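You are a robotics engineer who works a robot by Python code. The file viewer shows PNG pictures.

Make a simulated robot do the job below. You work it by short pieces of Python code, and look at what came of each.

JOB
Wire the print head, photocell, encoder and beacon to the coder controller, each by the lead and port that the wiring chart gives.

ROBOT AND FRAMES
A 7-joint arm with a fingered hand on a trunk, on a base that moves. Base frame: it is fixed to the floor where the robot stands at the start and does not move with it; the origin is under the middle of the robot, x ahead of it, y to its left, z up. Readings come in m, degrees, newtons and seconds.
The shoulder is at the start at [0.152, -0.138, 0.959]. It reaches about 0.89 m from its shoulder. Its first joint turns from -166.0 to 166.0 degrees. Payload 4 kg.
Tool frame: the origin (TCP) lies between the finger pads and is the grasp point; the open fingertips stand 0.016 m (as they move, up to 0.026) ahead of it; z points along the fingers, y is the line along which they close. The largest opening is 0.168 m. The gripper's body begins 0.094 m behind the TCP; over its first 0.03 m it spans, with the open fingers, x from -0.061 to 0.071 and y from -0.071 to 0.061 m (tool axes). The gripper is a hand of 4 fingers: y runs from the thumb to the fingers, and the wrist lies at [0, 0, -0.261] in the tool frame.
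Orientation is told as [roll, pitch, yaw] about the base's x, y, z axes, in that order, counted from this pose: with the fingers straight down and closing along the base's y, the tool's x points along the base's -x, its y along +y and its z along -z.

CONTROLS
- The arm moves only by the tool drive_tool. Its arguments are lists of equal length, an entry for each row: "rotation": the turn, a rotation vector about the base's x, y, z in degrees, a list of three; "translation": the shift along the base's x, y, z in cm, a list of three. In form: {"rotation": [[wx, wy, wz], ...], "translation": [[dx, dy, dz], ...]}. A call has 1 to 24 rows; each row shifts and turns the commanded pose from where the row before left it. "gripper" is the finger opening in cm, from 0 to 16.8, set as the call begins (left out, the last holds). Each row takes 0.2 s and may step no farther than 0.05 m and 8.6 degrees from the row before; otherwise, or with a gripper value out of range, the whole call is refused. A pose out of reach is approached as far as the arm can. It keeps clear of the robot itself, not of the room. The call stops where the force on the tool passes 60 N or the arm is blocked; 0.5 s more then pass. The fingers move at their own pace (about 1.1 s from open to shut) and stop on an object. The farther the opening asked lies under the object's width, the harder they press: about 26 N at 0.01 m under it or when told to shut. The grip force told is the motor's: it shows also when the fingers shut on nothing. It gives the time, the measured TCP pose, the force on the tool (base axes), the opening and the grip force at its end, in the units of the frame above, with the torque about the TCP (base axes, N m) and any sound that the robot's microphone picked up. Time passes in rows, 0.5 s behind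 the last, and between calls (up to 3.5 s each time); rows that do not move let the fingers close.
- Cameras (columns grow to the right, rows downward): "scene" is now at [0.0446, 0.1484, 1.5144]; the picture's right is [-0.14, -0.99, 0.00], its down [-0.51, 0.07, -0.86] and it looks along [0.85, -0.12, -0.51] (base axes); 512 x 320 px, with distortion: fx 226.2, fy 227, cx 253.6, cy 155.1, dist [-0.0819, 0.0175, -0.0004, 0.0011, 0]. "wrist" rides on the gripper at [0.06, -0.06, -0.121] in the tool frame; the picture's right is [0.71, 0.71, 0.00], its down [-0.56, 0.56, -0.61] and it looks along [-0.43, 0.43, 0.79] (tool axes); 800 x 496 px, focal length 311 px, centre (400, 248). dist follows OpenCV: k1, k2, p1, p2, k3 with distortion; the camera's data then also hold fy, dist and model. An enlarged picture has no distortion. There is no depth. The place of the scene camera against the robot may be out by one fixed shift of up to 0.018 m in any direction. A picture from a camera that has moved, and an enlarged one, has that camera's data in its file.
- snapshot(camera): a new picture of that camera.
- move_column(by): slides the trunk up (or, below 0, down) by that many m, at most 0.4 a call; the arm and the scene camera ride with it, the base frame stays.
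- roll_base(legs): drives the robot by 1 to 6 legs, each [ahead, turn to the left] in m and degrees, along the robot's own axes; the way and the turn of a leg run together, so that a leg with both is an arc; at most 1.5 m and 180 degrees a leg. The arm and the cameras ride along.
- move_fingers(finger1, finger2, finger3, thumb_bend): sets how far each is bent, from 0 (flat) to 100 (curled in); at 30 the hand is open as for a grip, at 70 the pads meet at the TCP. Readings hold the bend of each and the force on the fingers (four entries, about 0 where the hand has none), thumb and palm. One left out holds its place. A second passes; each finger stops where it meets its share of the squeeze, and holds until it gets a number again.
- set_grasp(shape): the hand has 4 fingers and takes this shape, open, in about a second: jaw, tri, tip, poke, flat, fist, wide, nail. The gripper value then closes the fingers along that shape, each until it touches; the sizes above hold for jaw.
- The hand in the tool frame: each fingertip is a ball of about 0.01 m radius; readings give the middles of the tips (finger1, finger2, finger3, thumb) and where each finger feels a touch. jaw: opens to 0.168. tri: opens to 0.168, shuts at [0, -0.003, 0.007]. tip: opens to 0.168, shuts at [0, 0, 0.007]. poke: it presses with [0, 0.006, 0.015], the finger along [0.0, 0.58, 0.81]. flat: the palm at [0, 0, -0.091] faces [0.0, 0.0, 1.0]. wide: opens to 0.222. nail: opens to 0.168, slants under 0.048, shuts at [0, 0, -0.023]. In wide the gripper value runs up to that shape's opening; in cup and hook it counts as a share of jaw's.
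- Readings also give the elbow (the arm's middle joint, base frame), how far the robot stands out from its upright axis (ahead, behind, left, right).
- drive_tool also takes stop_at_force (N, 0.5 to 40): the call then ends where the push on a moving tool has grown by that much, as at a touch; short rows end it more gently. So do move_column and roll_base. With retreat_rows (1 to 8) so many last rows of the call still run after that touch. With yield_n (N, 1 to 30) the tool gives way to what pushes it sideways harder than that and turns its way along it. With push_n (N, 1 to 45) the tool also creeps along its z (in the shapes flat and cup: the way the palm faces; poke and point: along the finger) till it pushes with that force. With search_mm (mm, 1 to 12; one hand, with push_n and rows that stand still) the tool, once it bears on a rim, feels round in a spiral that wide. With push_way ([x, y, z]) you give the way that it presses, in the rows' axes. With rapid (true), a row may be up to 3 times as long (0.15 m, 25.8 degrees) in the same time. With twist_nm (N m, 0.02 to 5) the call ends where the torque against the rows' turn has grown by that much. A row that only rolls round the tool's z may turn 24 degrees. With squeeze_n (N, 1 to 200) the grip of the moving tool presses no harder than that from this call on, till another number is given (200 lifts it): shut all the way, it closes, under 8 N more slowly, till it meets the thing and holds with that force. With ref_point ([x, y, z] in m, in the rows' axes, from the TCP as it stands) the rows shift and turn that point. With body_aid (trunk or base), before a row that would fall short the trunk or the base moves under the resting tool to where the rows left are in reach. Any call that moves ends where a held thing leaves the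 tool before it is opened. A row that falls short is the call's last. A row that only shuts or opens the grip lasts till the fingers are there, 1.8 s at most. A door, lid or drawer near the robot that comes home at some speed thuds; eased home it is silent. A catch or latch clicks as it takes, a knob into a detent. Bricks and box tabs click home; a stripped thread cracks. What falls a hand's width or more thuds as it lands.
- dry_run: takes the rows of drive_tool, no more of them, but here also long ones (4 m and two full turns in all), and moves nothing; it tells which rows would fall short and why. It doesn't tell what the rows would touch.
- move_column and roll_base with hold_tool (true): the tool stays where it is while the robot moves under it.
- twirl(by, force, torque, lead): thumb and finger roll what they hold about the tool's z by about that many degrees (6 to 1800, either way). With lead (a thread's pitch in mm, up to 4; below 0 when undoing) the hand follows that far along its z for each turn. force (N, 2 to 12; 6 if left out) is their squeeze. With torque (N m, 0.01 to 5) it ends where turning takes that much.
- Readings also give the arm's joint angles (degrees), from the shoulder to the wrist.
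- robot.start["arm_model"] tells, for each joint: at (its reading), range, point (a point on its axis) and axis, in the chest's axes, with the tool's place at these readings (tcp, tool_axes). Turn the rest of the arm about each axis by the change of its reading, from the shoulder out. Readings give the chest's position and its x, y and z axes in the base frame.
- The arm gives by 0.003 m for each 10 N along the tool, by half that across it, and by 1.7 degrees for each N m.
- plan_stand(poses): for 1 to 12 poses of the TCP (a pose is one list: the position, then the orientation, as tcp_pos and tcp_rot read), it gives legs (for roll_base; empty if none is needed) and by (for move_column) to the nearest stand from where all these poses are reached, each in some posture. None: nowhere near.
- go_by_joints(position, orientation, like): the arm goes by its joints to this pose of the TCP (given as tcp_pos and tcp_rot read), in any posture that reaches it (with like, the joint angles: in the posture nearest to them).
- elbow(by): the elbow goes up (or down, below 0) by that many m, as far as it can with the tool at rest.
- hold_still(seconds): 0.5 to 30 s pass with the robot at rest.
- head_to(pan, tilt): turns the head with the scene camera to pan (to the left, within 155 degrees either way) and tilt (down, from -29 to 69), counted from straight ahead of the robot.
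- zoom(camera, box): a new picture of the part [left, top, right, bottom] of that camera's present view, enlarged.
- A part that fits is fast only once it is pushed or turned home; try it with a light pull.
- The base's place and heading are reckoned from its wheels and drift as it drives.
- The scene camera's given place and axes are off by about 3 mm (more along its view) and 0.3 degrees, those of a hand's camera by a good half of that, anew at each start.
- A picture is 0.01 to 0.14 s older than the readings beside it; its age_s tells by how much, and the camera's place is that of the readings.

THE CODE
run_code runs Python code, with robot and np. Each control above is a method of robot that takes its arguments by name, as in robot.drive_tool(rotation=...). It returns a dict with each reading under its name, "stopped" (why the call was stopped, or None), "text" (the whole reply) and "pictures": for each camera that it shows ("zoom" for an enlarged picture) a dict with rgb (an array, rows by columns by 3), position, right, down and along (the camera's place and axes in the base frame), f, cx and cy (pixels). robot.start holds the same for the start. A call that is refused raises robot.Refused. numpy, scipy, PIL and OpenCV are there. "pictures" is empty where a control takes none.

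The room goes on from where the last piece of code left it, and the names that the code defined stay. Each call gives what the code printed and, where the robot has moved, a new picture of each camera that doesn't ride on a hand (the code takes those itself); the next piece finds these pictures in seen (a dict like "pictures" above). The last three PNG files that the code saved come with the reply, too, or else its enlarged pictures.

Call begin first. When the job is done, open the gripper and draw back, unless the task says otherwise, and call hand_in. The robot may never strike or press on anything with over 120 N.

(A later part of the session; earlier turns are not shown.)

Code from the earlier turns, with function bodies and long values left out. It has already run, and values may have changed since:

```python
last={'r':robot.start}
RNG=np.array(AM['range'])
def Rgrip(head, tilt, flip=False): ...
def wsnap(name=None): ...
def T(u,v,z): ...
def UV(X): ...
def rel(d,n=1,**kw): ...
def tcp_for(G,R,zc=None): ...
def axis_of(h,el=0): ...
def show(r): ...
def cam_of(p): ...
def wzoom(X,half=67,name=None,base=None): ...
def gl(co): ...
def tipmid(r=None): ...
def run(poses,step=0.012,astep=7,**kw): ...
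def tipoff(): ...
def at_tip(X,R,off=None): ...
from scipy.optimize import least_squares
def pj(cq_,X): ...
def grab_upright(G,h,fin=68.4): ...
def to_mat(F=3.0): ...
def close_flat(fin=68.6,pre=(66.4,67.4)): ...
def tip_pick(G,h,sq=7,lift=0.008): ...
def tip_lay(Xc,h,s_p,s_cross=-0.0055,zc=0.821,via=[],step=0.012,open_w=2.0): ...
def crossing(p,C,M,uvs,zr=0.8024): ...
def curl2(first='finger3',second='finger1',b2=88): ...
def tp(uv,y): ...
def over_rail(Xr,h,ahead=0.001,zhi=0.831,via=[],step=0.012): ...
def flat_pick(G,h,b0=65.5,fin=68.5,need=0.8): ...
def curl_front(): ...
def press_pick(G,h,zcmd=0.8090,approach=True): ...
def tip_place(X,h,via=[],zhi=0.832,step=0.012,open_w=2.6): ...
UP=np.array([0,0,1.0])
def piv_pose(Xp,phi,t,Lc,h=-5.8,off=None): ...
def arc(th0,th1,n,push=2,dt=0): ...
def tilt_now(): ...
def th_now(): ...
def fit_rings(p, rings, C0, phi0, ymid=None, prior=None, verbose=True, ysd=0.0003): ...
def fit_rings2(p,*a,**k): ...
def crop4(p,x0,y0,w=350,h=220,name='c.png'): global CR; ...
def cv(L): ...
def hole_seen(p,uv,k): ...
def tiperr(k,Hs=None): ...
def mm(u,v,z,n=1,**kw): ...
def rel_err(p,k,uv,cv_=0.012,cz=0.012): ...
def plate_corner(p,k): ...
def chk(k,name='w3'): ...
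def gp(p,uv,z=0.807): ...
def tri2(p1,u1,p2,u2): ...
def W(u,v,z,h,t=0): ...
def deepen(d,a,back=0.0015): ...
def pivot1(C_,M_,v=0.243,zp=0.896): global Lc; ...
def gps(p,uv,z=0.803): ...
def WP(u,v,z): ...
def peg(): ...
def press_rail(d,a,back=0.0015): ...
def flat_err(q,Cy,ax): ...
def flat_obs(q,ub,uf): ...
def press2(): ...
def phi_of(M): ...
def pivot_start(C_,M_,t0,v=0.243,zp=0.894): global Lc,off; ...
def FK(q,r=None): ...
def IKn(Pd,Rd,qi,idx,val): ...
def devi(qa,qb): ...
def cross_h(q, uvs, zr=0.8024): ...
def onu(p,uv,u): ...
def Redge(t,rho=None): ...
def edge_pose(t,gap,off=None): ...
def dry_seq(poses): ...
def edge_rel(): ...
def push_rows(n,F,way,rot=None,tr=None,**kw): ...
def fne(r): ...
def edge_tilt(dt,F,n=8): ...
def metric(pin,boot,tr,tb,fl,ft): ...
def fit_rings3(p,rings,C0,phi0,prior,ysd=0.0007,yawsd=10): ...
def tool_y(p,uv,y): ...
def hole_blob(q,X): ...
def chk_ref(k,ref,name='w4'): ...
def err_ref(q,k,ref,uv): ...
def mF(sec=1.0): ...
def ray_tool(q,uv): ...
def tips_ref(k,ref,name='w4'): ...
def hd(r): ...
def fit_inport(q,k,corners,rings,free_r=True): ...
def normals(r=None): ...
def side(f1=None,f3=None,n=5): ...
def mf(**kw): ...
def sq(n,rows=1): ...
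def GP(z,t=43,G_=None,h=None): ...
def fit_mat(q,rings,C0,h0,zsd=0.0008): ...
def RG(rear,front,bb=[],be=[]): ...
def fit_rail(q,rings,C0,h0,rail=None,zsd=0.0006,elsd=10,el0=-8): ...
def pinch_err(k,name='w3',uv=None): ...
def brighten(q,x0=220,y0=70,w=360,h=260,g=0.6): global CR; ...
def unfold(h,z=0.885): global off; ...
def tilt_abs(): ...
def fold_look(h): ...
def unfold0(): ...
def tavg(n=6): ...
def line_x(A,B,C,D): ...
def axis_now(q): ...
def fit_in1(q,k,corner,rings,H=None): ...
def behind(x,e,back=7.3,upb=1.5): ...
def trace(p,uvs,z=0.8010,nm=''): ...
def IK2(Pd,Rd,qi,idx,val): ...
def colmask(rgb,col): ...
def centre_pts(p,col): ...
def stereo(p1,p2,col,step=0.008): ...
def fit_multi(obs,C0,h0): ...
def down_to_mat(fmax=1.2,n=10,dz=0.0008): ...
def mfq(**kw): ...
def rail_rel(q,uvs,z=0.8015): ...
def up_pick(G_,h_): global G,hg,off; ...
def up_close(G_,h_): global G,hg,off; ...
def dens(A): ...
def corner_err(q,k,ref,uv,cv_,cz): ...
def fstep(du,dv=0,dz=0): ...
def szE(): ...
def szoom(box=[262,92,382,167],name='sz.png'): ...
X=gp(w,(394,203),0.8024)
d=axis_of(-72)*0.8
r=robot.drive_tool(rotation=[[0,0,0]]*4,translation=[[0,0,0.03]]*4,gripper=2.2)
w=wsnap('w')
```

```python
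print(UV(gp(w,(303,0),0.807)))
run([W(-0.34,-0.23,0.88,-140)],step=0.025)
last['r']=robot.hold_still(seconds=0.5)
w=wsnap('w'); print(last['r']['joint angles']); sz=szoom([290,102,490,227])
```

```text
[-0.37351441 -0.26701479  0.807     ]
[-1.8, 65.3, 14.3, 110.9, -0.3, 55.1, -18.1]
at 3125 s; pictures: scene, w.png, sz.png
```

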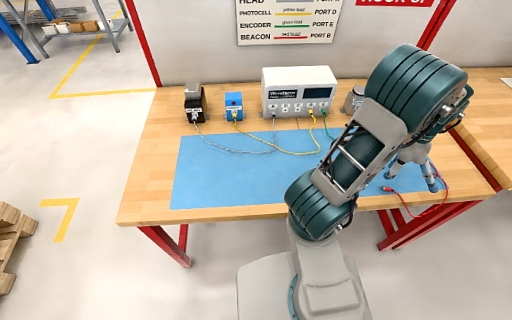

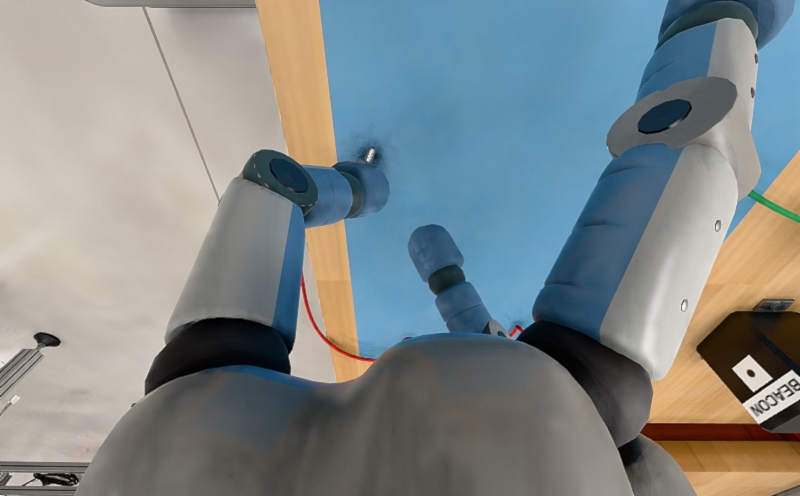

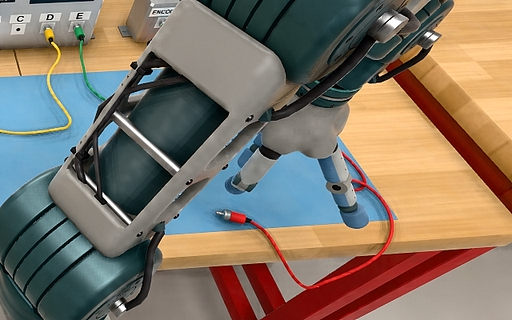

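```python
A=gp(sz,(218,213),0.807);B=gp(sz,(250,221),0.807); print(UV(A),UV(B),np.degrees(np.arctan2(*(A-B)[[1,0]])))
run([W(-0.36,-0.275,0.86,-115)],step=0.02)
last['r']=robot.hold_still(seconds=0.5)
w=wsnap('w'); q=wzoom((A+B)/2,67,'w2')
```

```text
[-0.36065254 -0.22456948  0.807     ] [-0.37624948 -0.26398987  0.807     ] 62.713444552949426
at 3126 s; pictures: scene, w.png, w2.png
```

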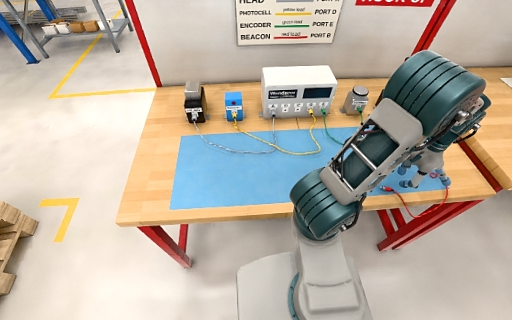

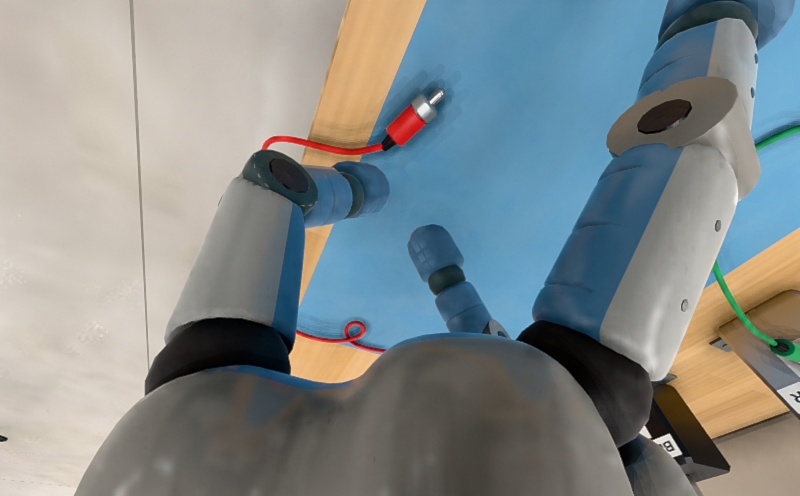

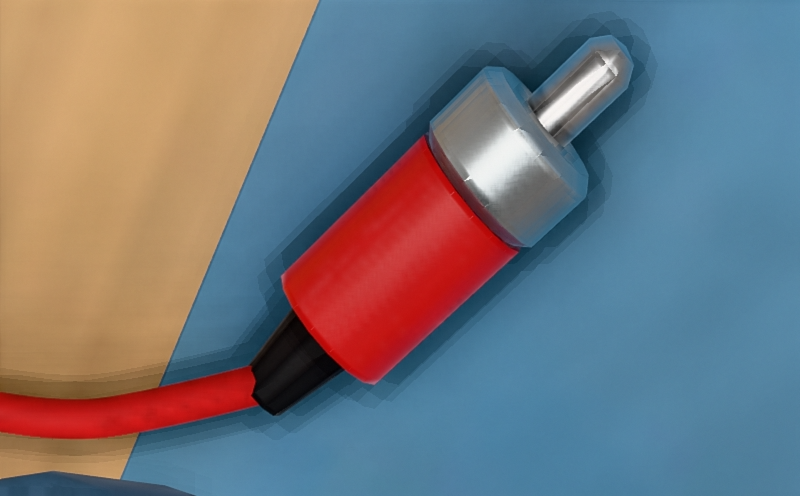

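```python
C,h=fit_mat(q,RG([(283,278),(297,312),(320,343),(347,370),(372,383)],[(427,137),(445,178),(480,218),(519,249)],[],[(252,368),(256,400),(275,414)]),(A+B)/2,62)
print(UV(C),h)
```

```text
rms 3.0 [ 0.5257 -0.3698  0.8056] head 64.2 el 4.2
tips at s -23.3 lat -16.8 z 0.8635
[-0.36611948 -0.24738079  0.80561653] 64.16809321597631
at 3126 s; pictures: none, as the robot has not moved
```

```python
r=robot.drive_tool(rotation=[[0,0,0]]*2,translation=[[0,0,0]]*2,gripper=2.0); last['r']=r; off=tipoff()
a=axis_of(h); G=C-0.004*a; hh=h-180
Ru=Rgrip(hh,0); run([(tcp_for(G-a*0.012,Ru,0.836),Ru)],step=0.012); last['r']=robot.hold_still(seconds=0.5)
q=wzoom(C,80,'w2')
```

```text
at 3129 s; pictures: scene, w2.png
```

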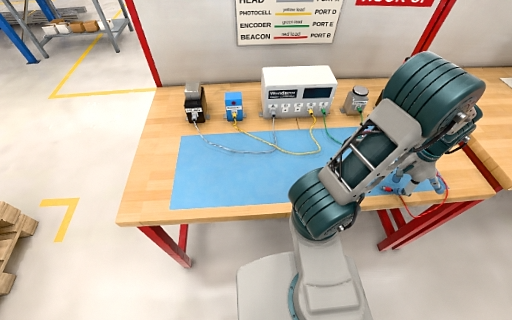

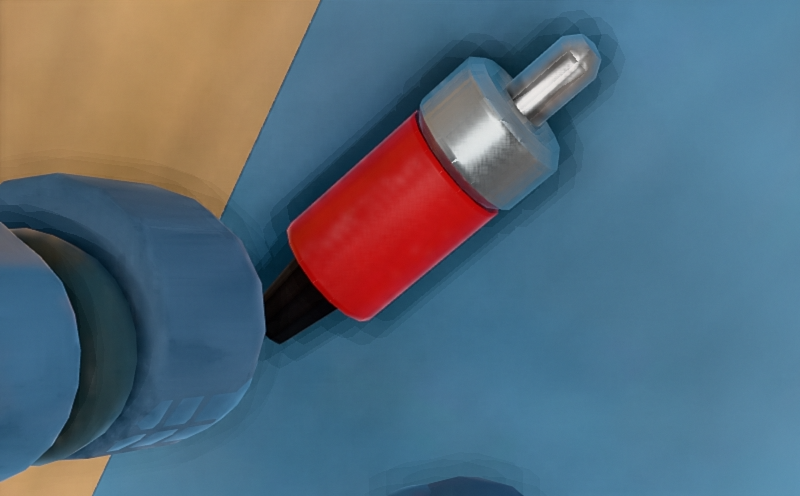

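```python
C,h=fit_mat(q,RG([(289,232),(298,263),(318,290),(340,311),(363,320)],[(417,112),(432,152),(462,190),(497,211)],[],[(266,335),(279,343)]),C,h)
a=axis_of(h); G=C-0.004*a; hh=h-180
ok=tip_pick(G,hh,4); print(ok)
q=wzoom(tipmid(),80,'w2')
```

```text
rms 2.4 [ 0.5253 -0.3687  0.8061] head 65.3 el 3.9
tips at s -15.7 lat -0.5 z 0.8367
t 3130.8 pos [0.5224, -0.3734, 0.8202] rot [-0.1, 0.2, -114.6] F [0.2, -0.3, 0.1] M [0.0, -0.02, -0.02] w 0.0196 gf 0.0 stop None
t 3132.4 pos [0.523, -0.3737, 0.8191] rot [-0.1, 0.2, -114.6] F [0.2, -0.2, 0.2] M [-0.04, -0.02, 0.01] w 0.0196 gf 0.0 stop stopped in row 6: the force on the tool changed by as much as was asked; the commanded pose now lies on the row's line, as far along as the tool got
tips [ 0.5224 -0.3733  0.8121] err [ 1.4 -0.7]
 b 68.0 68.0 tips [0.0141, 0.0068] [-0.0137, 0.0064] ff 6.6 4.7 touch [[0.0001, 0.0086, 0.0117], [0.0, -0.0068, 0.0093]] F [0.2, 0.5, 3.6] z 0.819
[ 0.52329551 -0.373735    0.81240091]
t 3135.0 pos [0.523, -0.372, 0.8265] rot [-0.1, 0.2, -114.6] F [0.7, 0.0, -1.0] M [0.0, 0.0, 0.01] w 0.0081 gf 4.1 stop None
 b 68.0 68.0 tips [0.0141, 0.0068] [-0.0138, 0.0073] ff 3.9 3.7 touch [[0.0008, 0.0068, 0.0091], [0.0, -0.0058, 0.0089]] F [0.7, 0.0, -1.0] z 0.8265
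True
at 3135 s; pictures: scene, w2.png
```

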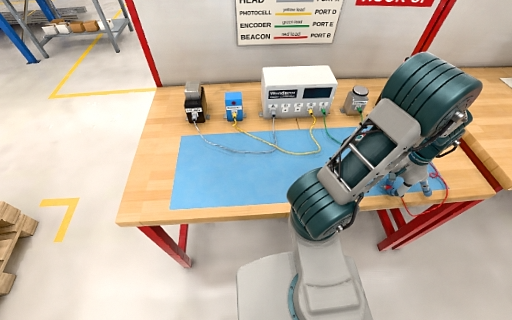

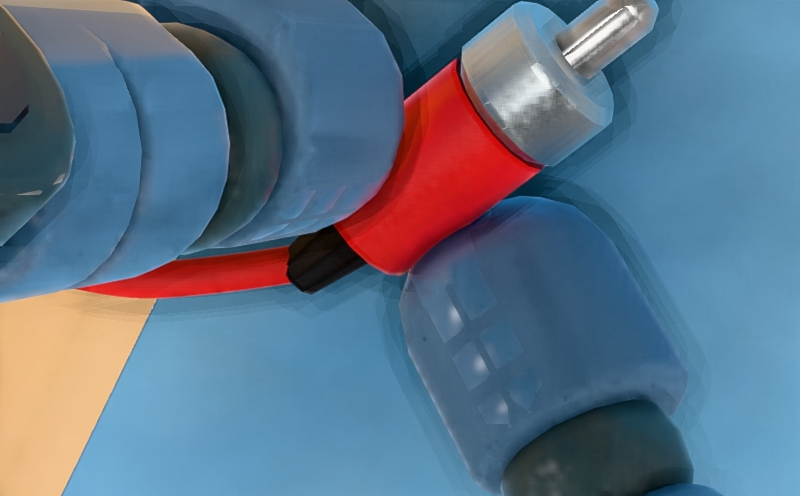

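```python
off=tipoff()
run([W(-0.36,-0.24,0.828,-115),W(-0.31,-0.17,0.828,-118)],step=0.008); show(last['r'])
run([W(-0.28,-0.08,0.828,-120)],step=0.008); show(last['r'])
w=wsnap('w'); sz=szoom([290,102,490,227])
```

```text
b 68.0 68.0 tips [0.0141, 0.0068] [-0.0138, 0.0073] ff 3.9 3.8 touch [[-0.0004, 0.0072, 0.009], [0.0003, -0.0058, 0.009]] F [-0.1, -0.1, 0.6] z 0.8344
 b 68.0 68.0 tips [0.0141, 0.0068] [-0.0138, 0.0069] ff 3.8 4.0 touch [[0.0, 0.0067, 0.0097], [-0.0001, -0.0061, 0.0095]] F [-0.6, 0.8, 0.1] z 0.8333
at 3141 s; pictures: scene, w.png, sz.png
```

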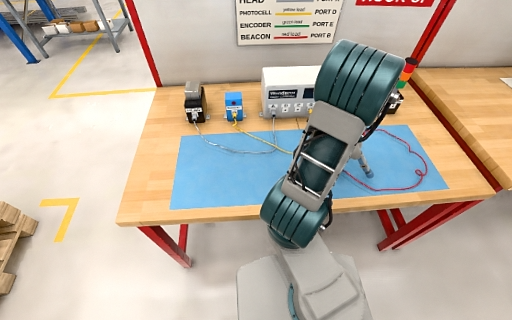

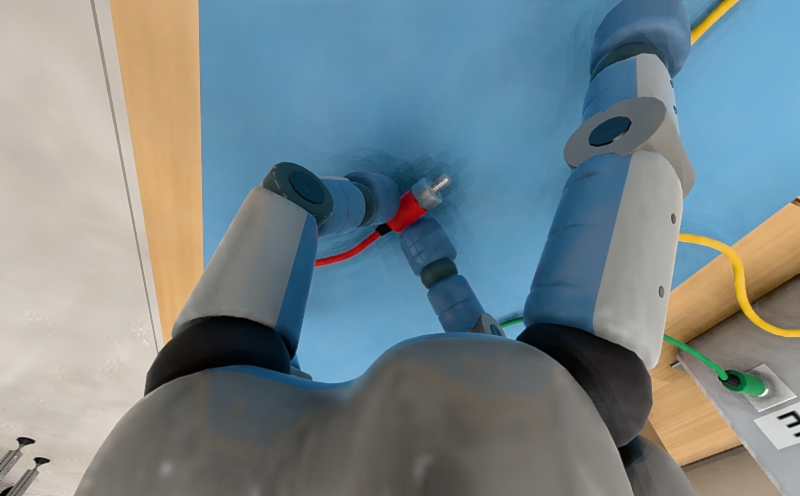

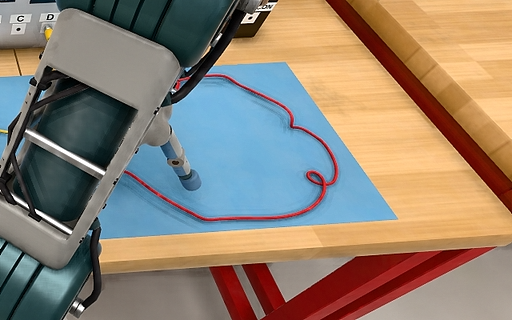

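```python
run([W(-0.26,-0.03,0.829,-130),W(-0.235,0.01,0.829,-142)],step=0.008); show(last['r'])
last['r']=robot.hold_still(seconds=0.5)
w=wsnap('w'); w1=w; sz=szoom([230,102,430,227]); print(last['r']['joint angles'])
```

```text
b 68.0 68.0 tips [0.0141, 0.0068] [-0.0138, 0.0069] ff 4.0 4.0 touch [[-0.0003, 0.0078, 0.0087], [0.0006, -0.0051, 0.0089]] F [-0.5, -0.7, -0.1] z 0.8349
[-30.1, 58.2, 15.8, 120.7, -0.4, 43.8, 19.4]
at 3145 s; pictures: scene, w.png, sz.png
```

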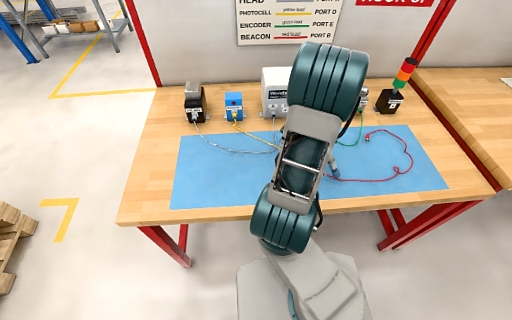

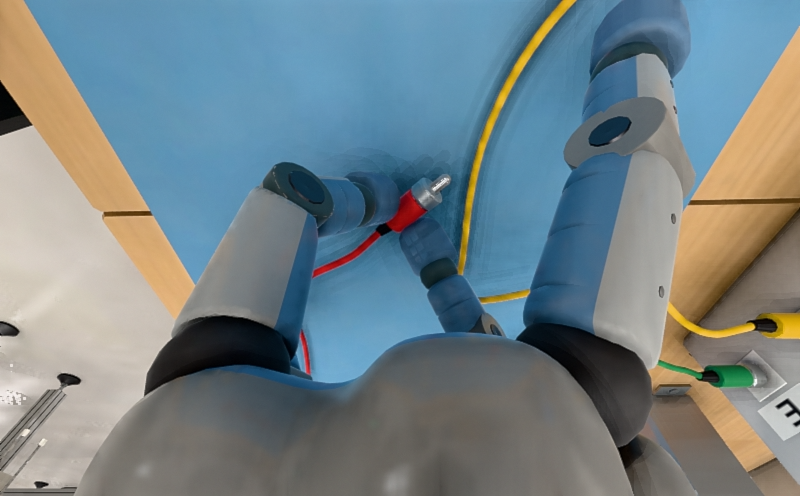

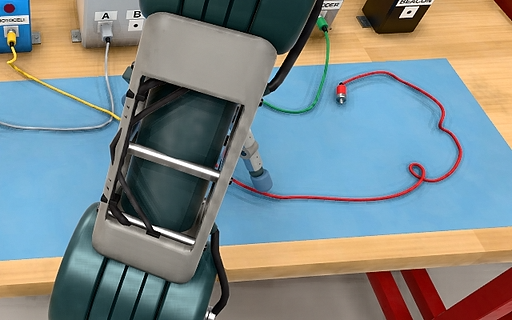

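```python
trace(w,[(461,272),(467,215),(474,175),(485,135),(500,100),(520,65),(545,30),(570,3)],0.8024)
run([W(-0.245,0.045,0.829,-142)],step=0.008); show(last['r'])
last['r']=robot.hold_still(seconds=0.5)
w=wsnap('w'); S=stereo(w1,w,'y'); print(S[np.argsort(S[:,1])].round(4) if len(S) else S)
```

```text
[-0.193 -0.052] 86
 [-0.194 -0.005] 82
 [-0.193  0.02 ] 77
 [-0.19   0.042] 68
 [-0.186  0.058] 60
 [-0.179  0.072] 53
 [-0.172  0.085] 43
 [-0.164  0.094]
 b 68.0 68.0 tips [0.0141, 0.0068] [-0.0138, 0.0069] ff 3.9 3.9 touch [[0.0001, 0.0074, 0.0092], [-0.001, -0.0059, 0.0091]] F [-0.4, -0.4, -0.5] z 0.8365
[[-0.0201 -0.0602  0.8495]
 [-0.0537 -0.0577  0.8495]
 [-0.0375 -0.0527  0.849 ]
 [-0.0094 -0.0527  0.8488]]
at 3148 s; pictures: scene, w.png
```

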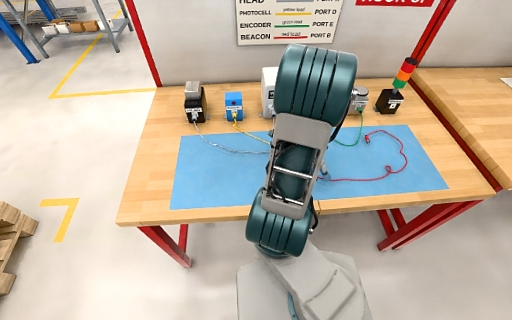

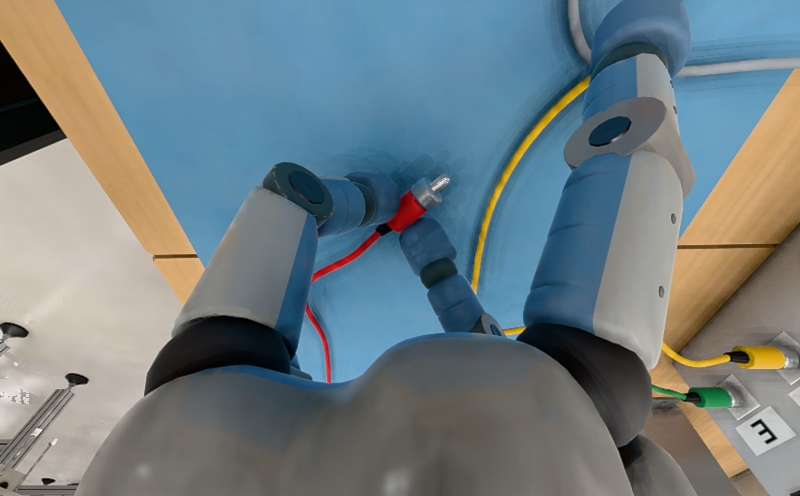

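```python
w2=w
run([W(-0.215,0.035,0.831,-142)],step=0.008); show(last['r'])
last['r']=robot.hold_still(seconds=0.5)
w=wsnap('w'); 
for pa in (w2,w1):
    S=stereo(pa,w,'y'); S=S[S[:,0]<-0.12] if len(S) else S; print(S[np.argsort(S[:,1])].round(4) if len(S) else S)
```

```text
b 68.0 68.0 tips [0.0126, 0.007] [-0.0138, 0.0069] ff 3.8 3.9 touch [[0.0003, 0.0061, 0.0105], [0.0002, -0.0065, 0.0096]] F [0.0, -0.6, 0.0] z 0.8368
[[-0.163   0.0992  0.8052]]
[[-0.1869  0.0448  0.794 ]]
at 3153 s; pictures: scene, w.png
```

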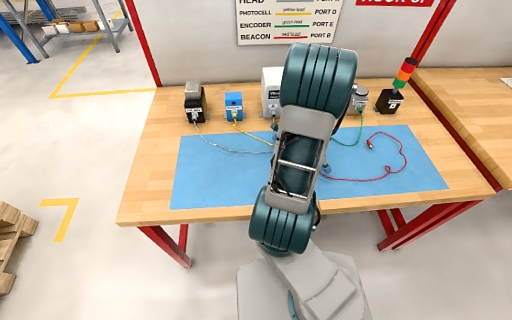

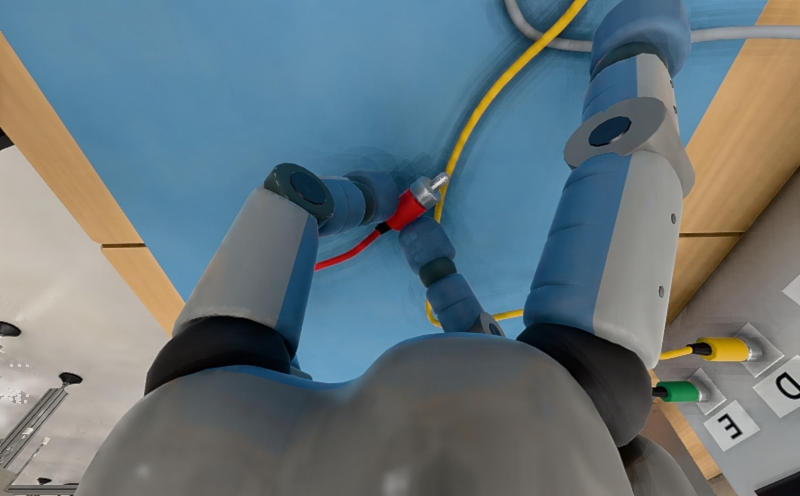

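```python
def prof(p,col,z=0.8024,vs=np.arange(-0.04,0.09,0.01),umax=-0.15):
    A=centre_pts(p,col); X=np.array([UV(gp(p,uv,z)) for uv in A]); X=X[X[:,0]<umax]
    return np.array([X[np.abs(X[:,1]-v)<0.002,0].mean() if (np.abs(X[:,1]-v)<0.002).any() else np.nan for v in vs])
import warnings
print(np.arange(-0.04,0.09,0.01).round(2))
for p in (w1,w2,w): print((prof(p,'y')*1e3).round(1), UV(np.array(p['position'])).round(3))
```

```text
[-0.04 -0.03 -0.02 -0.01  0.    0.01  0.02  0.03  0.04  0.05  0.06  0.07
  0.08]
[-193.5 -193.6 -193.7 -194.1 -194.1 -193.9 -193.4 -192.4 -190.7 -188.2
 -185.  -181.  -175.8] [-0.232  0.094  0.957]
[   nan -193.2 -193.8 -193.8 -194.1 -193.9 -193.6 -192.6 -191.  -188.7
 -185.4 -181.4 -176.1] [-0.244  0.132  0.958]
[   nan    nan    nan    nan    nan    nan -193.4 -192.3 -191.2 -188.3
 -185.4 -181.7 -176.6] [-0.214  0.123  0.958]
at 3153 s; pictures: none, as the robot has not moved
```

```python
Xr=T(-0.1924,0.030,0.8024)
over_rail(Xr,-141,ahead=0.002,zhi=0.830,step=0.008)
last['r']=robot.hold_still(seconds=0.5)
q=wzoom(tipmid(),90,'w2')
```

```text
b 68.0 68.0 tips [0.0126, 0.007] [-0.0138, 0.0069] ff 3.7 3.9 touch [[-0.0002, 0.0054, 0.0102], [0.0002, -0.0071, 0.009]] F [-0.4, 0.1, -0.1] z 0.829
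tips [ 0.7255 -0.1107  0.822 ] aim [ 0.7246 -0.1123  0.8024]
at 3155 s; pictures: scene, w2.png
```

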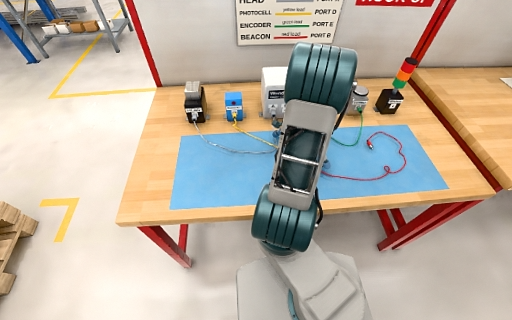

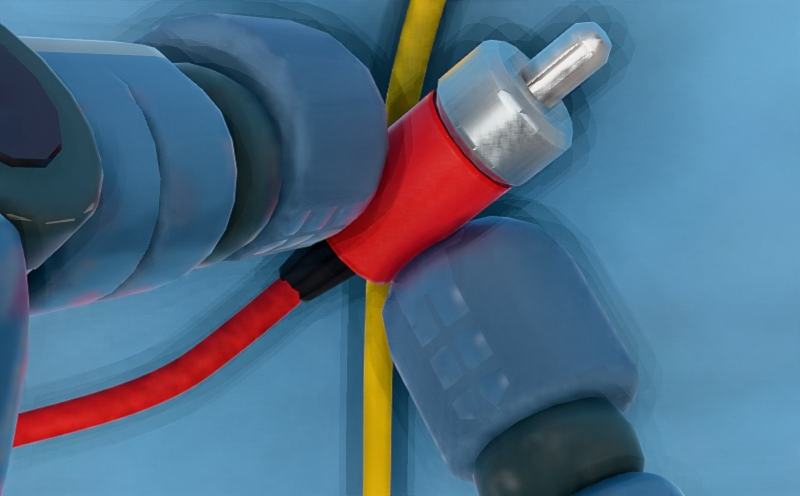

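```python
def fit_air(q,rings,C0,h0,rail=None,zc=None,el0=0):
    c=cam_of(q); tt=np.linspace(0,2*np.pi,73); P,R=q['tcp']; tm=P+R@tipoff(); zc=tm[2]-0.004 if zc is None else zc
    def res(x):
        C=x[:3]*1e-3; a=axis_of(x[3],x[4]); b=np.cross(UP,a); b/=np.linalg.norm(b); cc=np.cross(a,b); out=[]
        for s,rad,uvs in rings:
            uv=pj(c,C+a*s+rad*(np.outer(np.cos(tt),b)+np.outer(np.sin(tt),cc)))
            for g in uvs:
                g=np.array(g,float); A,B=uv[:-1],uv[1:]; t=np.clip(((g-A)*(B-A)).sum(1)/((B-A)**2).sum(1),0,1)
                out.append(np.linalg.norm(A+(B-A)*t[:,None]-g,axis=1).min()/2)
        return np.r_[out,(C[2]-zc)/0.001,(x[4]-el0)/10]
    o=least_squares(res,np.r_[np.array(C0)*1e3,h0,el0]); C=o.x[:3]*1e-3; a=axis_of(o.x[3],o.x[4])
    e=tm-C; b=np.cross(UP,a); b/=np.linalg.norm(b)
    print('rms %.1f'%(2*np.sqrt(np.mean(o.fun**2))),C.round(4),'head %.1f el %.1f'%(o.x[3],o.x[4]),'tips s %.1f lat %.1f up %.1f'%(e@a*1e3,e@b*1e3,e@np.cross(a,b)*1e3))
    if rail:
        A,B=[gp(q,uv,0.8024) for uv in rail]; dr=(B-A)/np.linalg.norm(B-A); s,t=np.linalg.solve(np.c_[a[:2],-dr[:2]],(A-C)[:2])
        print('rail crosses at s %.1f angle %.0f, axis z there %.4f'%(s*1e3,np.degrees(np.arccos(abs(a[:2]@dr[:2])/np.linalg.norm(a[:2]))),(C+a*s)[2]))
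    return C,o.x[3],o.x[4]
C,h,el=fit_air(q,RG([(330,241),(345,263),(365,279),(385,282)],[(435,92),(445,130),(475,165),(510,186)],[],[(281,275),(288,291),(303,301)]),tipmid()-UP*0.004,39,rail=[(379,300),(402,100)])
```

```text
rms 4.5 [ 0.727  -0.1104  0.8157] head 35.9 el -4.7 tips s -3.4 lat 1.5 up 7.1
rail crosses at s -1.7 angle 43, axis z there 0.8159
at 3155 s; pictures: none, as the robot has not moved
```

```python
tm=tipmid(); off=tipoff(); Ru=Rgrip(-138,0)
run([(at_tip(tm-UP*0.002,Ru,off),Ru)],step=0.004)
rel([0,0,-0.008],10,stop_at_force=0.9); show(last['r']); print(tipmid())
q=wzoom(tipmid(),90,'w1')
sq(200); mfq(finger2=67,thumb_bend=67.6); mfq(finger2=66,thumb_bend=66.4); mfq(finger2=64,thumb_bend=64.3)
q=wzoom(tipmid(),90,'w2')
```

```text
t 3158.1 pos [0.7238, -0.1129, 0.8226] rot [0.0, -0.4, -138.2] F [-0.2, -0.2, 1.0] M [0.02, 0.0, -0.01] w 0.0079 gf 3.9 stop stopped in row 8: the force on the tool changed by as much as was asked; the commanded pose now lies on the row's line, as far along as the tool got
 b 68.0 68.0 tips [0.0147, 0.0073] [-0.0131, 0.0055] ff 4.3 4.0 touch [[-0.0003, 0.0065, 0.0101], [0.0001, -0.0052, 0.0088]] F [-0.2, -0.2, 1.0] z 0.8226
[ 0.7245981  -0.11325956  0.81619736]
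 b 67.0 67.0 tips [0.0157, 0.0065] [-0.0161, 0.0066] ff 0.0 0.1 touch [] F [-0.3, 0.4, -0.2] z 0.8225
 b 66.0 66.0 tips [0.0182, 0.007] [-0.0179, 0.0072] ff 0.0 0.0 touch [] F [0.3, -0.6, 0.4] z 0.8226
 b 64.0 64.0 tips [0.0221, 0.0063] [-0.0229, 0.0072] ff 0.1 0.0 touch [] F [-0.1, -0.3, 0.8] z 0.8226
at 3162 s; pictures: scene, w1.png, w2.png
```

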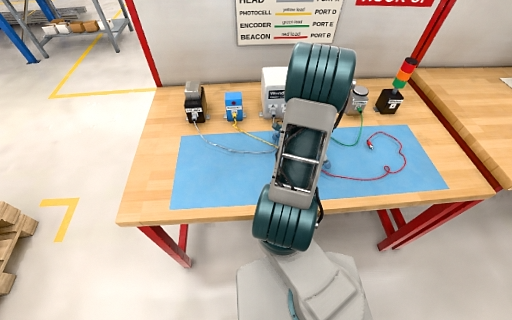

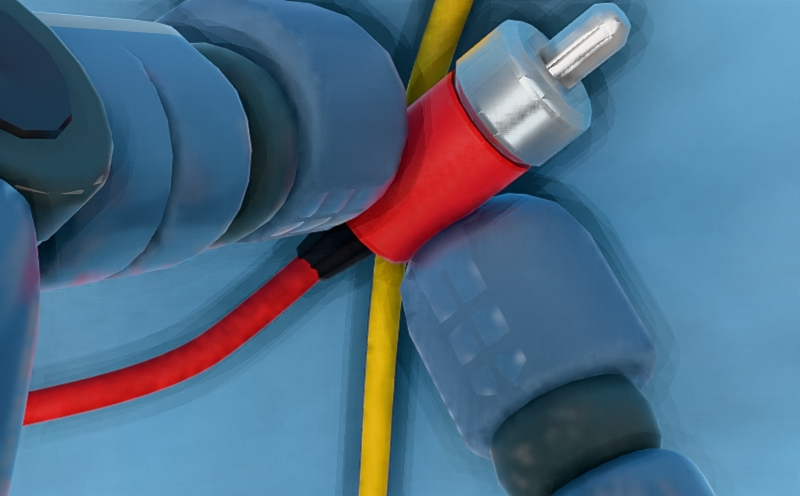

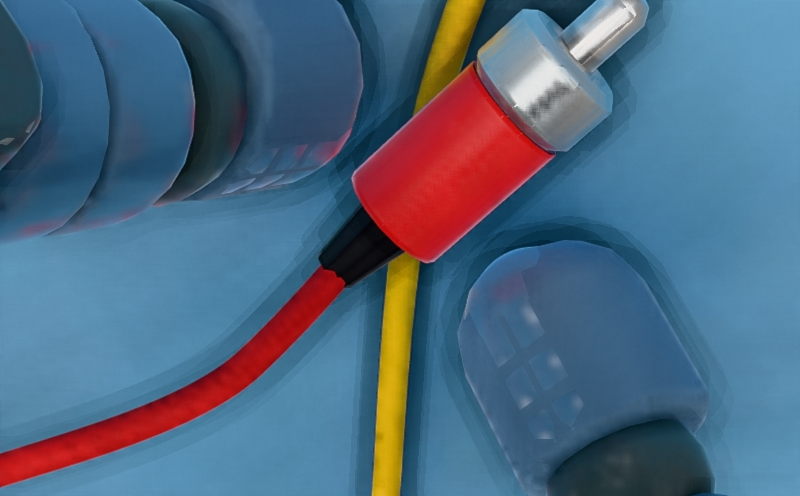

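```python
rg=RG([(353,178),(362,206),(383,233),(408,254),(429,262)],[(476,61),(488,96),(520,132),(555,153)],[],[(320,260),(328,275),(345,287)])
C,h,el=fit_rail(q,rg,C,39,rail=[(402,275),(437,85)])
print(UV(C))
```

```text
rms 3.5 [ 0.7297 -0.1096  0.8094] head 39.9 el -10.1
tips s -6.3 lat 1.4 up 5.1
rail crosses at s -4.3 angle 38, axis z there 0.8102
[-0.18897755  0.03175215  0.80940575]
at 3162 s; pictures: none, as the robot has not moved
```

```python
Cr,hr,elr=C.copy(),h,el
rel([0,0,0.02],4); rel([0,0,0.05],3)
off=np.array([0,0,0.007])
run([W(-0.22,0.02,0.89,-100),W(-0.22,0.02,0.89,-30),W(-0.21,0.015,0.89,38)],step=0.02,astep=8); print(last['r']['joint angles'])
mf(finger2=57,thumb_bend=57); sq(200); side(f1=100,f3=0); mfq(finger2=64,thumb_bend=64.3)
off=tipoff(); a=axis_of(hr,elr); G=Cr-0.0065*a; hg=hr
dry_seq([GP(0.87,20),GP(0.85,46),GP(0.83,46),GP(0.812,46)])
```

```text
t 3163.0 pos [0.7258, -0.1113, 0.8434] rot [0.0, -0.4, -138.2] F [0.5, 0.8, -0.2] M [-0.03, -0.02, -0.01] w 0.0927 gf 0.1 stop None
t 3164.0 pos [0.7231, -0.1121, 0.8916] rot [0.0, -0.4, -138.2] F [0.2, 0.0, -0.8] M [-0.02, 0.01, 0.0] w 0.0927 gf 0.0 stop None
[-8.6, 25.6, 4.5, 121.1, 0.1, 54.4, -150.2]
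[21.0, 57.0, 14.0, 56.0] [0.0005, 0.0375, 0.0071] [0.0002, -0.039, 0.0064] [0.0, 0.1, 0.1, 0.0, 0.0, 0.1] None F [-0.5, -0.8, 0.0]
[100.0, 56.0, 0.0, 56.0] [[-0.0229, 0.0001, -0.0531], [0.0001, 0.0391, 0.0067], [-0.1269, -0.0006, -0.0144], [0.0002, -0.039, 0.0064]] [0.0, 0.1, 0.0, 0.1, 0.1, 0.0] None
 b 64.0 64.0 tips [0.0217, 0.0067] [-0.0224, 0.0071] ff 0.0 0.0 touch [] F [-0.3, 0.0, -0.1] z 0.8973
every row is in reach
fingertips at the last pose, as now bent (base frame): [[0.704, -0.13, 0.871], [0.71, -0.096, 0.813], [0.779, -0.067, 0.918], [0.738, -0.129, 0.813]]
at 3177 s; pictures: scene
```

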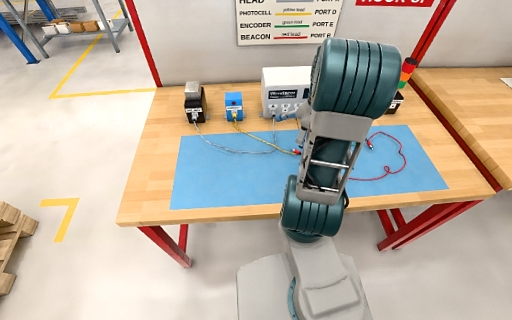

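```python
run([GP(0.87,20),GP(0.85,46),GP(0.828,46)],step=0.012,astep=6); print(last['r']['joint angles'])
last['r']=robot.hold_still(seconds=0.5)
w=wsnap('w'); q=wzoom(Cr,90,'w2')
```

```text
[23.3, 24.1, 22.0, 146.6, -46.7, 9.5, -173.3]
at 3181 s; pictures: scene, w.png, w2.png
```

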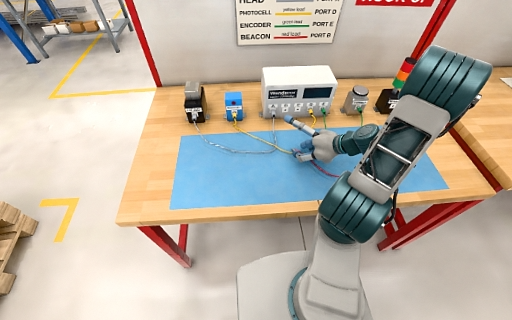

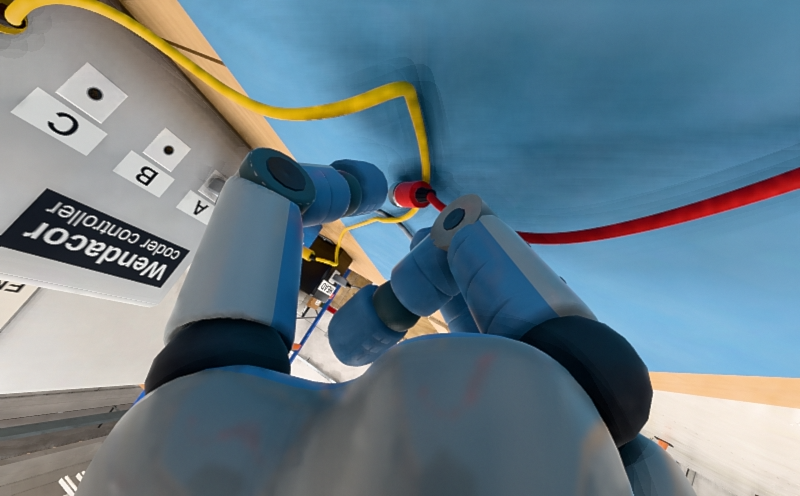

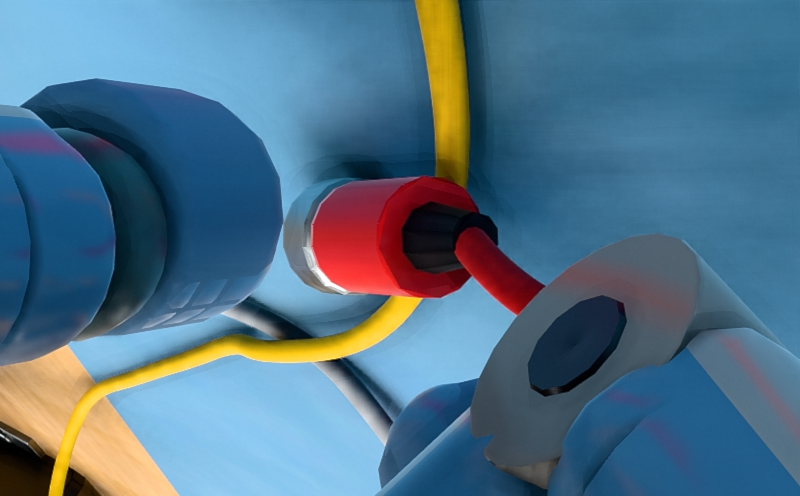

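```python
rg=RG([(424,177),(395,190),(379,222),(381,262),(402,290),(440,297),(465,282),(478,212),(455,183)],[(345,183),(322,200),(312,235),(322,272),(345,291)],[(432,203),(408,218),(403,245),(418,268)],[])
C2,h2,el2=fit_rail(q,rg,Cr,hr,el0=-10,elsd=3)
print(last['r']['tcp_rot'],tipmid(),RNG)
```

```text
rms 1.3 [ 0.7307 -0.1062  0.8094] head 41.3 el -7.4
tips s -10.3 lat -2.7 up 18.0
[0.1, -45.8, 40.1] [ 0.72518183 -0.1154046   0.82879668] [[-164.  164.]
 [-135.  135.]
 [ -84.  118.]
 [   2.  147.]
 [ -84.   84.]
 [-115.  115.]
 [-172.  172.]]
at 3181 s; pictures: none, as the robot has not moved
```

```python
a=axis_of(41,-9); G=C2-0.0065*a; hg=36
run([GP(0.826,46),GP(0.817,46)],step=0.004,astep=3); print(last['r']['joint angles'],last['r']['tcp_rot'])
down_to_mat()
last['r']=robot.hold_still(seconds=0.5)
q=wzoom(C2,90,'w2'); show(last['r'])
```

```text
NOTE out of reach, approached as far as the arm can: row 1 (row 1: joint 4, 7 at its end (1 is at the shoulder); short by 0.004 m and 2.0 degrees)
[23.2, 24.1, 22.0, 146.6, -46.6, 9.5, -173.3] [0.1, -45.8, 40.1]
z 0.8203 [0.0, 0.0, 0.1, 0.1, 0.0, 0.1] None
 b 64.0 64.0 tips [0.0217, 0.0067] [-0.0224, 0.0071] ff 0.0 0.1 touch [] F [-0.6, -0.3, 0.7] z 0.8251
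at 3187 s; pictures: scene, w2.png
```

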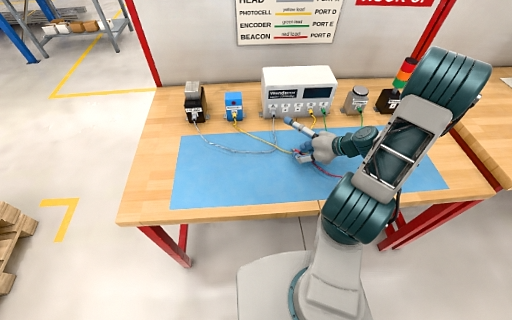

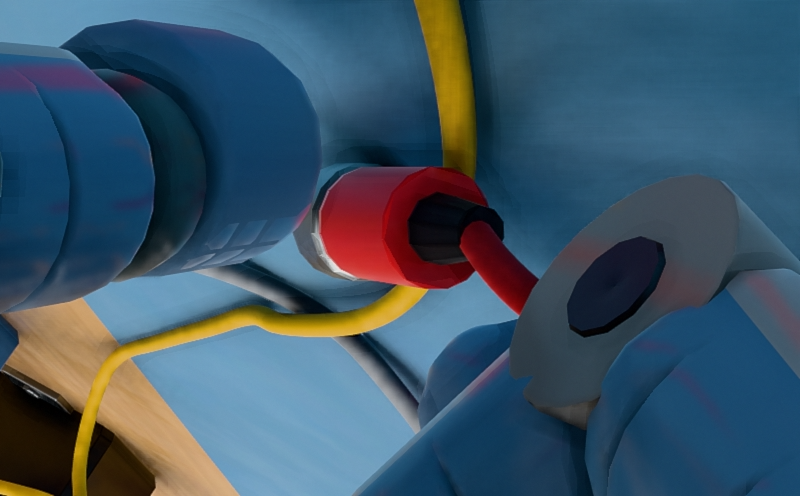

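```python
rel([0,0,0.012],3)
r=last['r']; print(r['joint angles'],{k:r[k] for k in r if 'chest' in k or 'elbow' in k})
dry_seq([GP(0.83,46),GP(0.82,46),GP(0.812,46)])
```

```text
t 3187.9 pos [0.723, -0.117, 0.8373] rot [0.1, -45.8, 40.1] F [-0.2, -0.2, -0.3] M [0.01, -0.02, 0.02] w 0.0525 gf 0.1 stop None
[29.0, 14.0, 20.7, 147.0, -46.2, 7.1, -169.6] {'elbow': [0.4781, -0.2084, 1.2681], 'chest position': [0.1956, -0.0174, 1.0354], 'chest axes': [[0.9966, -0.0821, -0.0001], [0.0821, 0.9966, 0.0003], [0.0, -0.0003, 1.0]]}
every row is in reach
fingertips at the last pose, as now bent (base frame): [[0.702, -0.126, 0.871], [0.711, -0.092, 0.813], [0.783, -0.068, 0.918], [0.737, -0.128, 0.812]]
at 3188 s; pictures: scene
```

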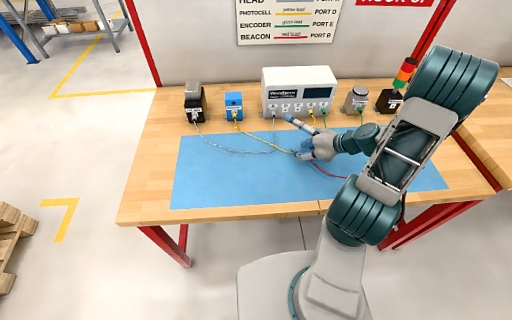

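```python
run([GP(0.83,46),GP(0.822,46)],step=0.004,astep=2); print(last['r']['joint angles'],last['r']['tcp_rot'],tipmid(),G)
```

```text
[50.0, -24.9, 23.3, 146.0, -41.9, -9.2, -155.1] [0.4, -46.2, 35.6] [ 0.72451081 -0.11128496  0.8209309 ] [ 0.72587747 -0.11045329  0.8103875 ]
at 3190 s; pictures: scene
```

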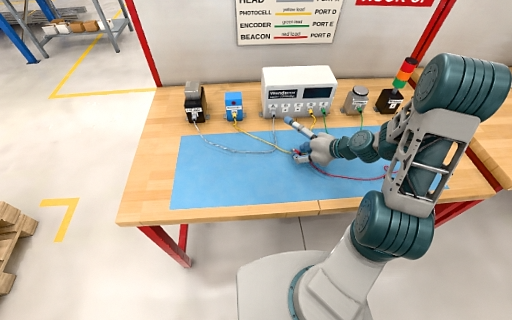

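```python
print(UV(np.array(last['r']['elbow'])))
last['r']=robot.hold_still(seconds=0.5)
q=wzoom(C2,90,'w2')
```

```text
[-0.43856322 -0.10883875  1.2621    ]
at 3190 s; pictures: scene, w2.png
```

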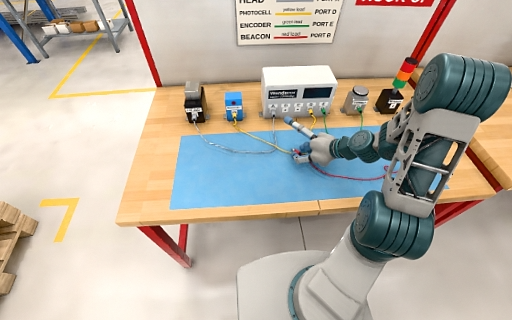

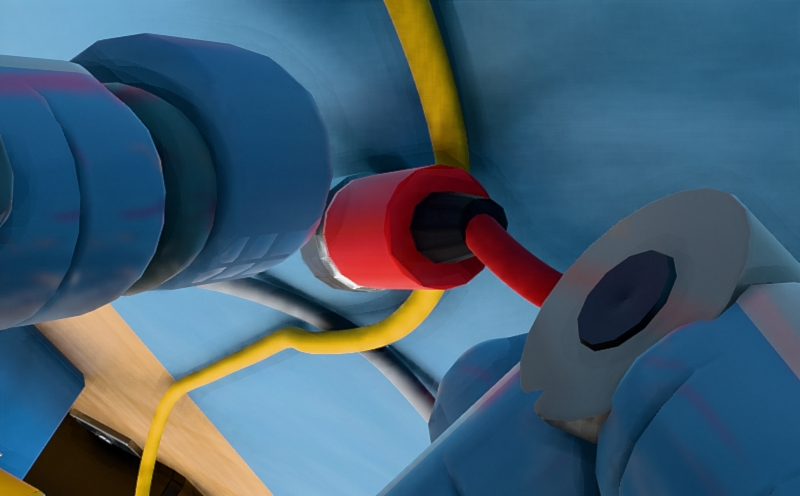

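```python
rg=RG([(435,165),(404,180),(387,210),(389,252),(412,283),(450,288),(478,272),(488,197),(465,170)],[(360,178),(335,195),(324,230),(335,265),(360,287)],[(442,192),(417,205),(412,235),(428,258)],[])
C2,h2,el2=fit_rail(q,rg,C2,41,el0=-10,elsd=3)
a=axis_of(41,-9); G=C2-0.0065*a
d=G-tipmid(); d[2]=0.8165-tipmid()[2]; rel(d,3)
down_to_mat(); show(last['r']); print(last['r']['joint angles'])
last['r']=robot.hold_still(seconds=0.5)
q=wzoom(C2,90,'w2'); flat_err(q,C2,axis_of(41))
```

```text
rms 1.4 [ 0.7294 -0.1059  0.8094] head 39.7 el -5.2
tips s -8.6 lat -0.7 up 11.2
t 3190.9 pos [0.7203, -0.1131, 0.822] rot [0.5, -46.1, 35.7] F [-0.1, -0.3, 0.0] M [0.0, 0.0, -0.03] w 0.0525 gf 0.0 stop None
z 0.8121 [0.0, 0.0, 0.0, 0.0, 0.4, 0.0] [None, None, None, [0.0054, -0.0219, 0.0179]]
 b 64.0 64.0 tips [0.0217, 0.0067] [-0.0224, 0.0071] ff 0.0 0.4 touch [[0.0054, -0.0219, 0.0179]] F [0.2, 0.3, -0.2] z 0.8168
[65.8, -50.7, 28.4, 137.3, -37.8, -12.6, -145.1]
tips at s -6.1 lat 0.7 z 0.8126
at 3196 s; pictures: scene, w2.png
```

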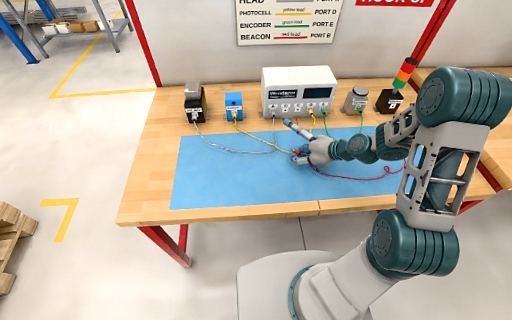

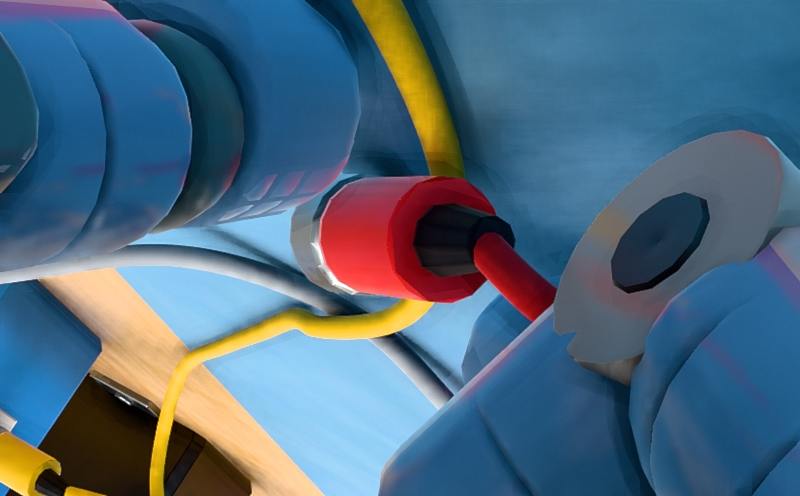

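```python
r=robot.drive_tool(rotation=[[0,0,0]]*3,translation=[[0,0,0.08],[0,0,0],[0,0,0]]); last['r']=r; show(r); print(tipmid())
sq(7); mfq(finger2=66.5,thumb_bend=66.8); q=wzoom(C2,90,'w1')
mfq(finger2=72,thumb_bend=68.3); mfq(finger2=72)
q=wzoom(C2,90,'w2'); print(tipmid())
```

```text
b 64.0 64.0 tips [0.0217, 0.0067] [-0.0231, 0.0066] ff 0.0 0.0 touch [] F [0.8, 0.0, 0.1] z 0.818
[ 0.72382028 -0.10863918  0.81356574]
 b 66.0 66.0 tips [0.0179, 0.0064] [-0.018, 0.0064] ff 0.1 0.0 touch [] F [0.2, -0.9, 0.9] z 0.8179
 b 66.0 68.0 tips [0.017, 0.0071] [-0.0132, 0.0072] ff 1.6 1.7 touch [[0.0009, 0.0079, 0.0078], [0.0009, -0.0044, 0.008]] F [-1.0, 0.7, 0.0] z 0.8181
 b 67.0 68.0 tips [0.015, 0.0084] [-0.0152, 0.0068] ff 1.3 1.1 touch [[0.0008, 0.0071, 0.0078], [0.0014, -0.0076, 0.0086]] F [0.0, 0.3, 1.2] z 0.8181
[ 0.72416918 -0.10764333  0.81320024]
at 3200 s; pictures: scene, w1.png, w2.png
```

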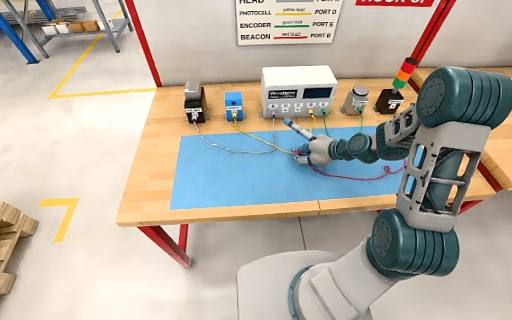

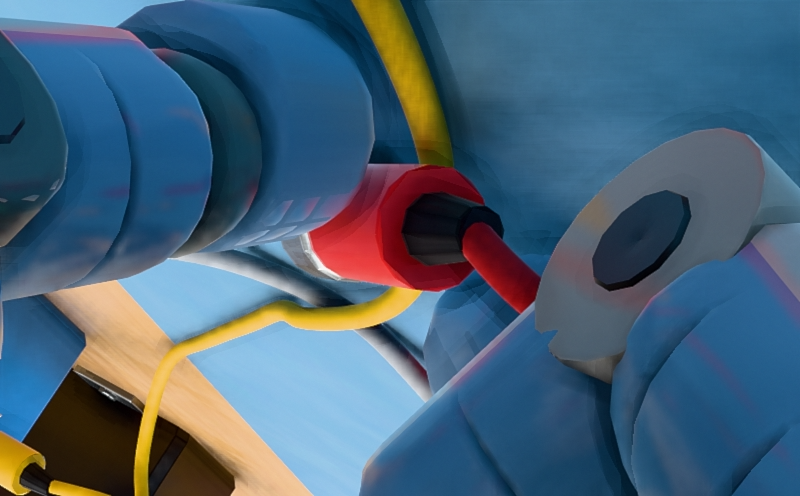

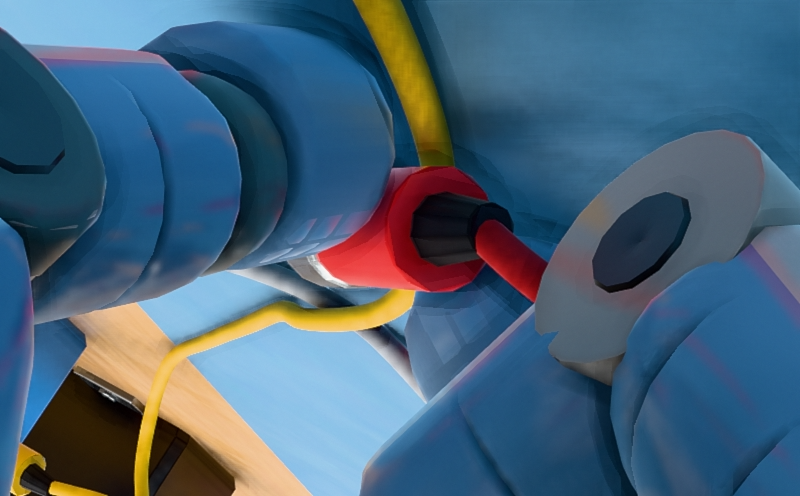

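```python
mfq(finger2=72); mfq(finger2=72)
rel([0,0,0.008],4); show(last['r'])
q=wzoom(tipmid(),90,'w2')
```

```text
b 67.0 68.0 tips [0.0153, 0.007] [-0.0122, 0.0071] ff 3.0 3.3 touch [[0.0011, 0.0081, 0.008], [0.0008, -0.0062, 0.0079]] F [0.1, 0.2, -0.3] z 0.8181
 b 67.0 67.0 tips [0.0136, 0.0064] [-0.0146, 0.0061] ff 1.7 1.6 touch [[0.0008, 0.0058, 0.0071], [0.0003, -0.0071, 0.0082]] F [0.1, -0.2, 0.0] z 0.8179
t 3202.9 pos [0.7206, -0.1121, 0.827] rot [0.3, -46.1, 35.8] F [-0.1, -0.7, 0.9] M [-0.02, 0.02, 0.01] w 0.0502 gf 1.3 stop None
 b 67.0 67.0 tips [0.0136, 0.0064] [-0.0146, 0.0061] ff 1.8 1.6 touch [[0.0008, 0.0064, 0.0082], [0.0017, -0.0075, 0.0083]] F [-0.1, -0.7, 0.9] z 0.827
at 3203 s; pictures: scene, w2.png
```

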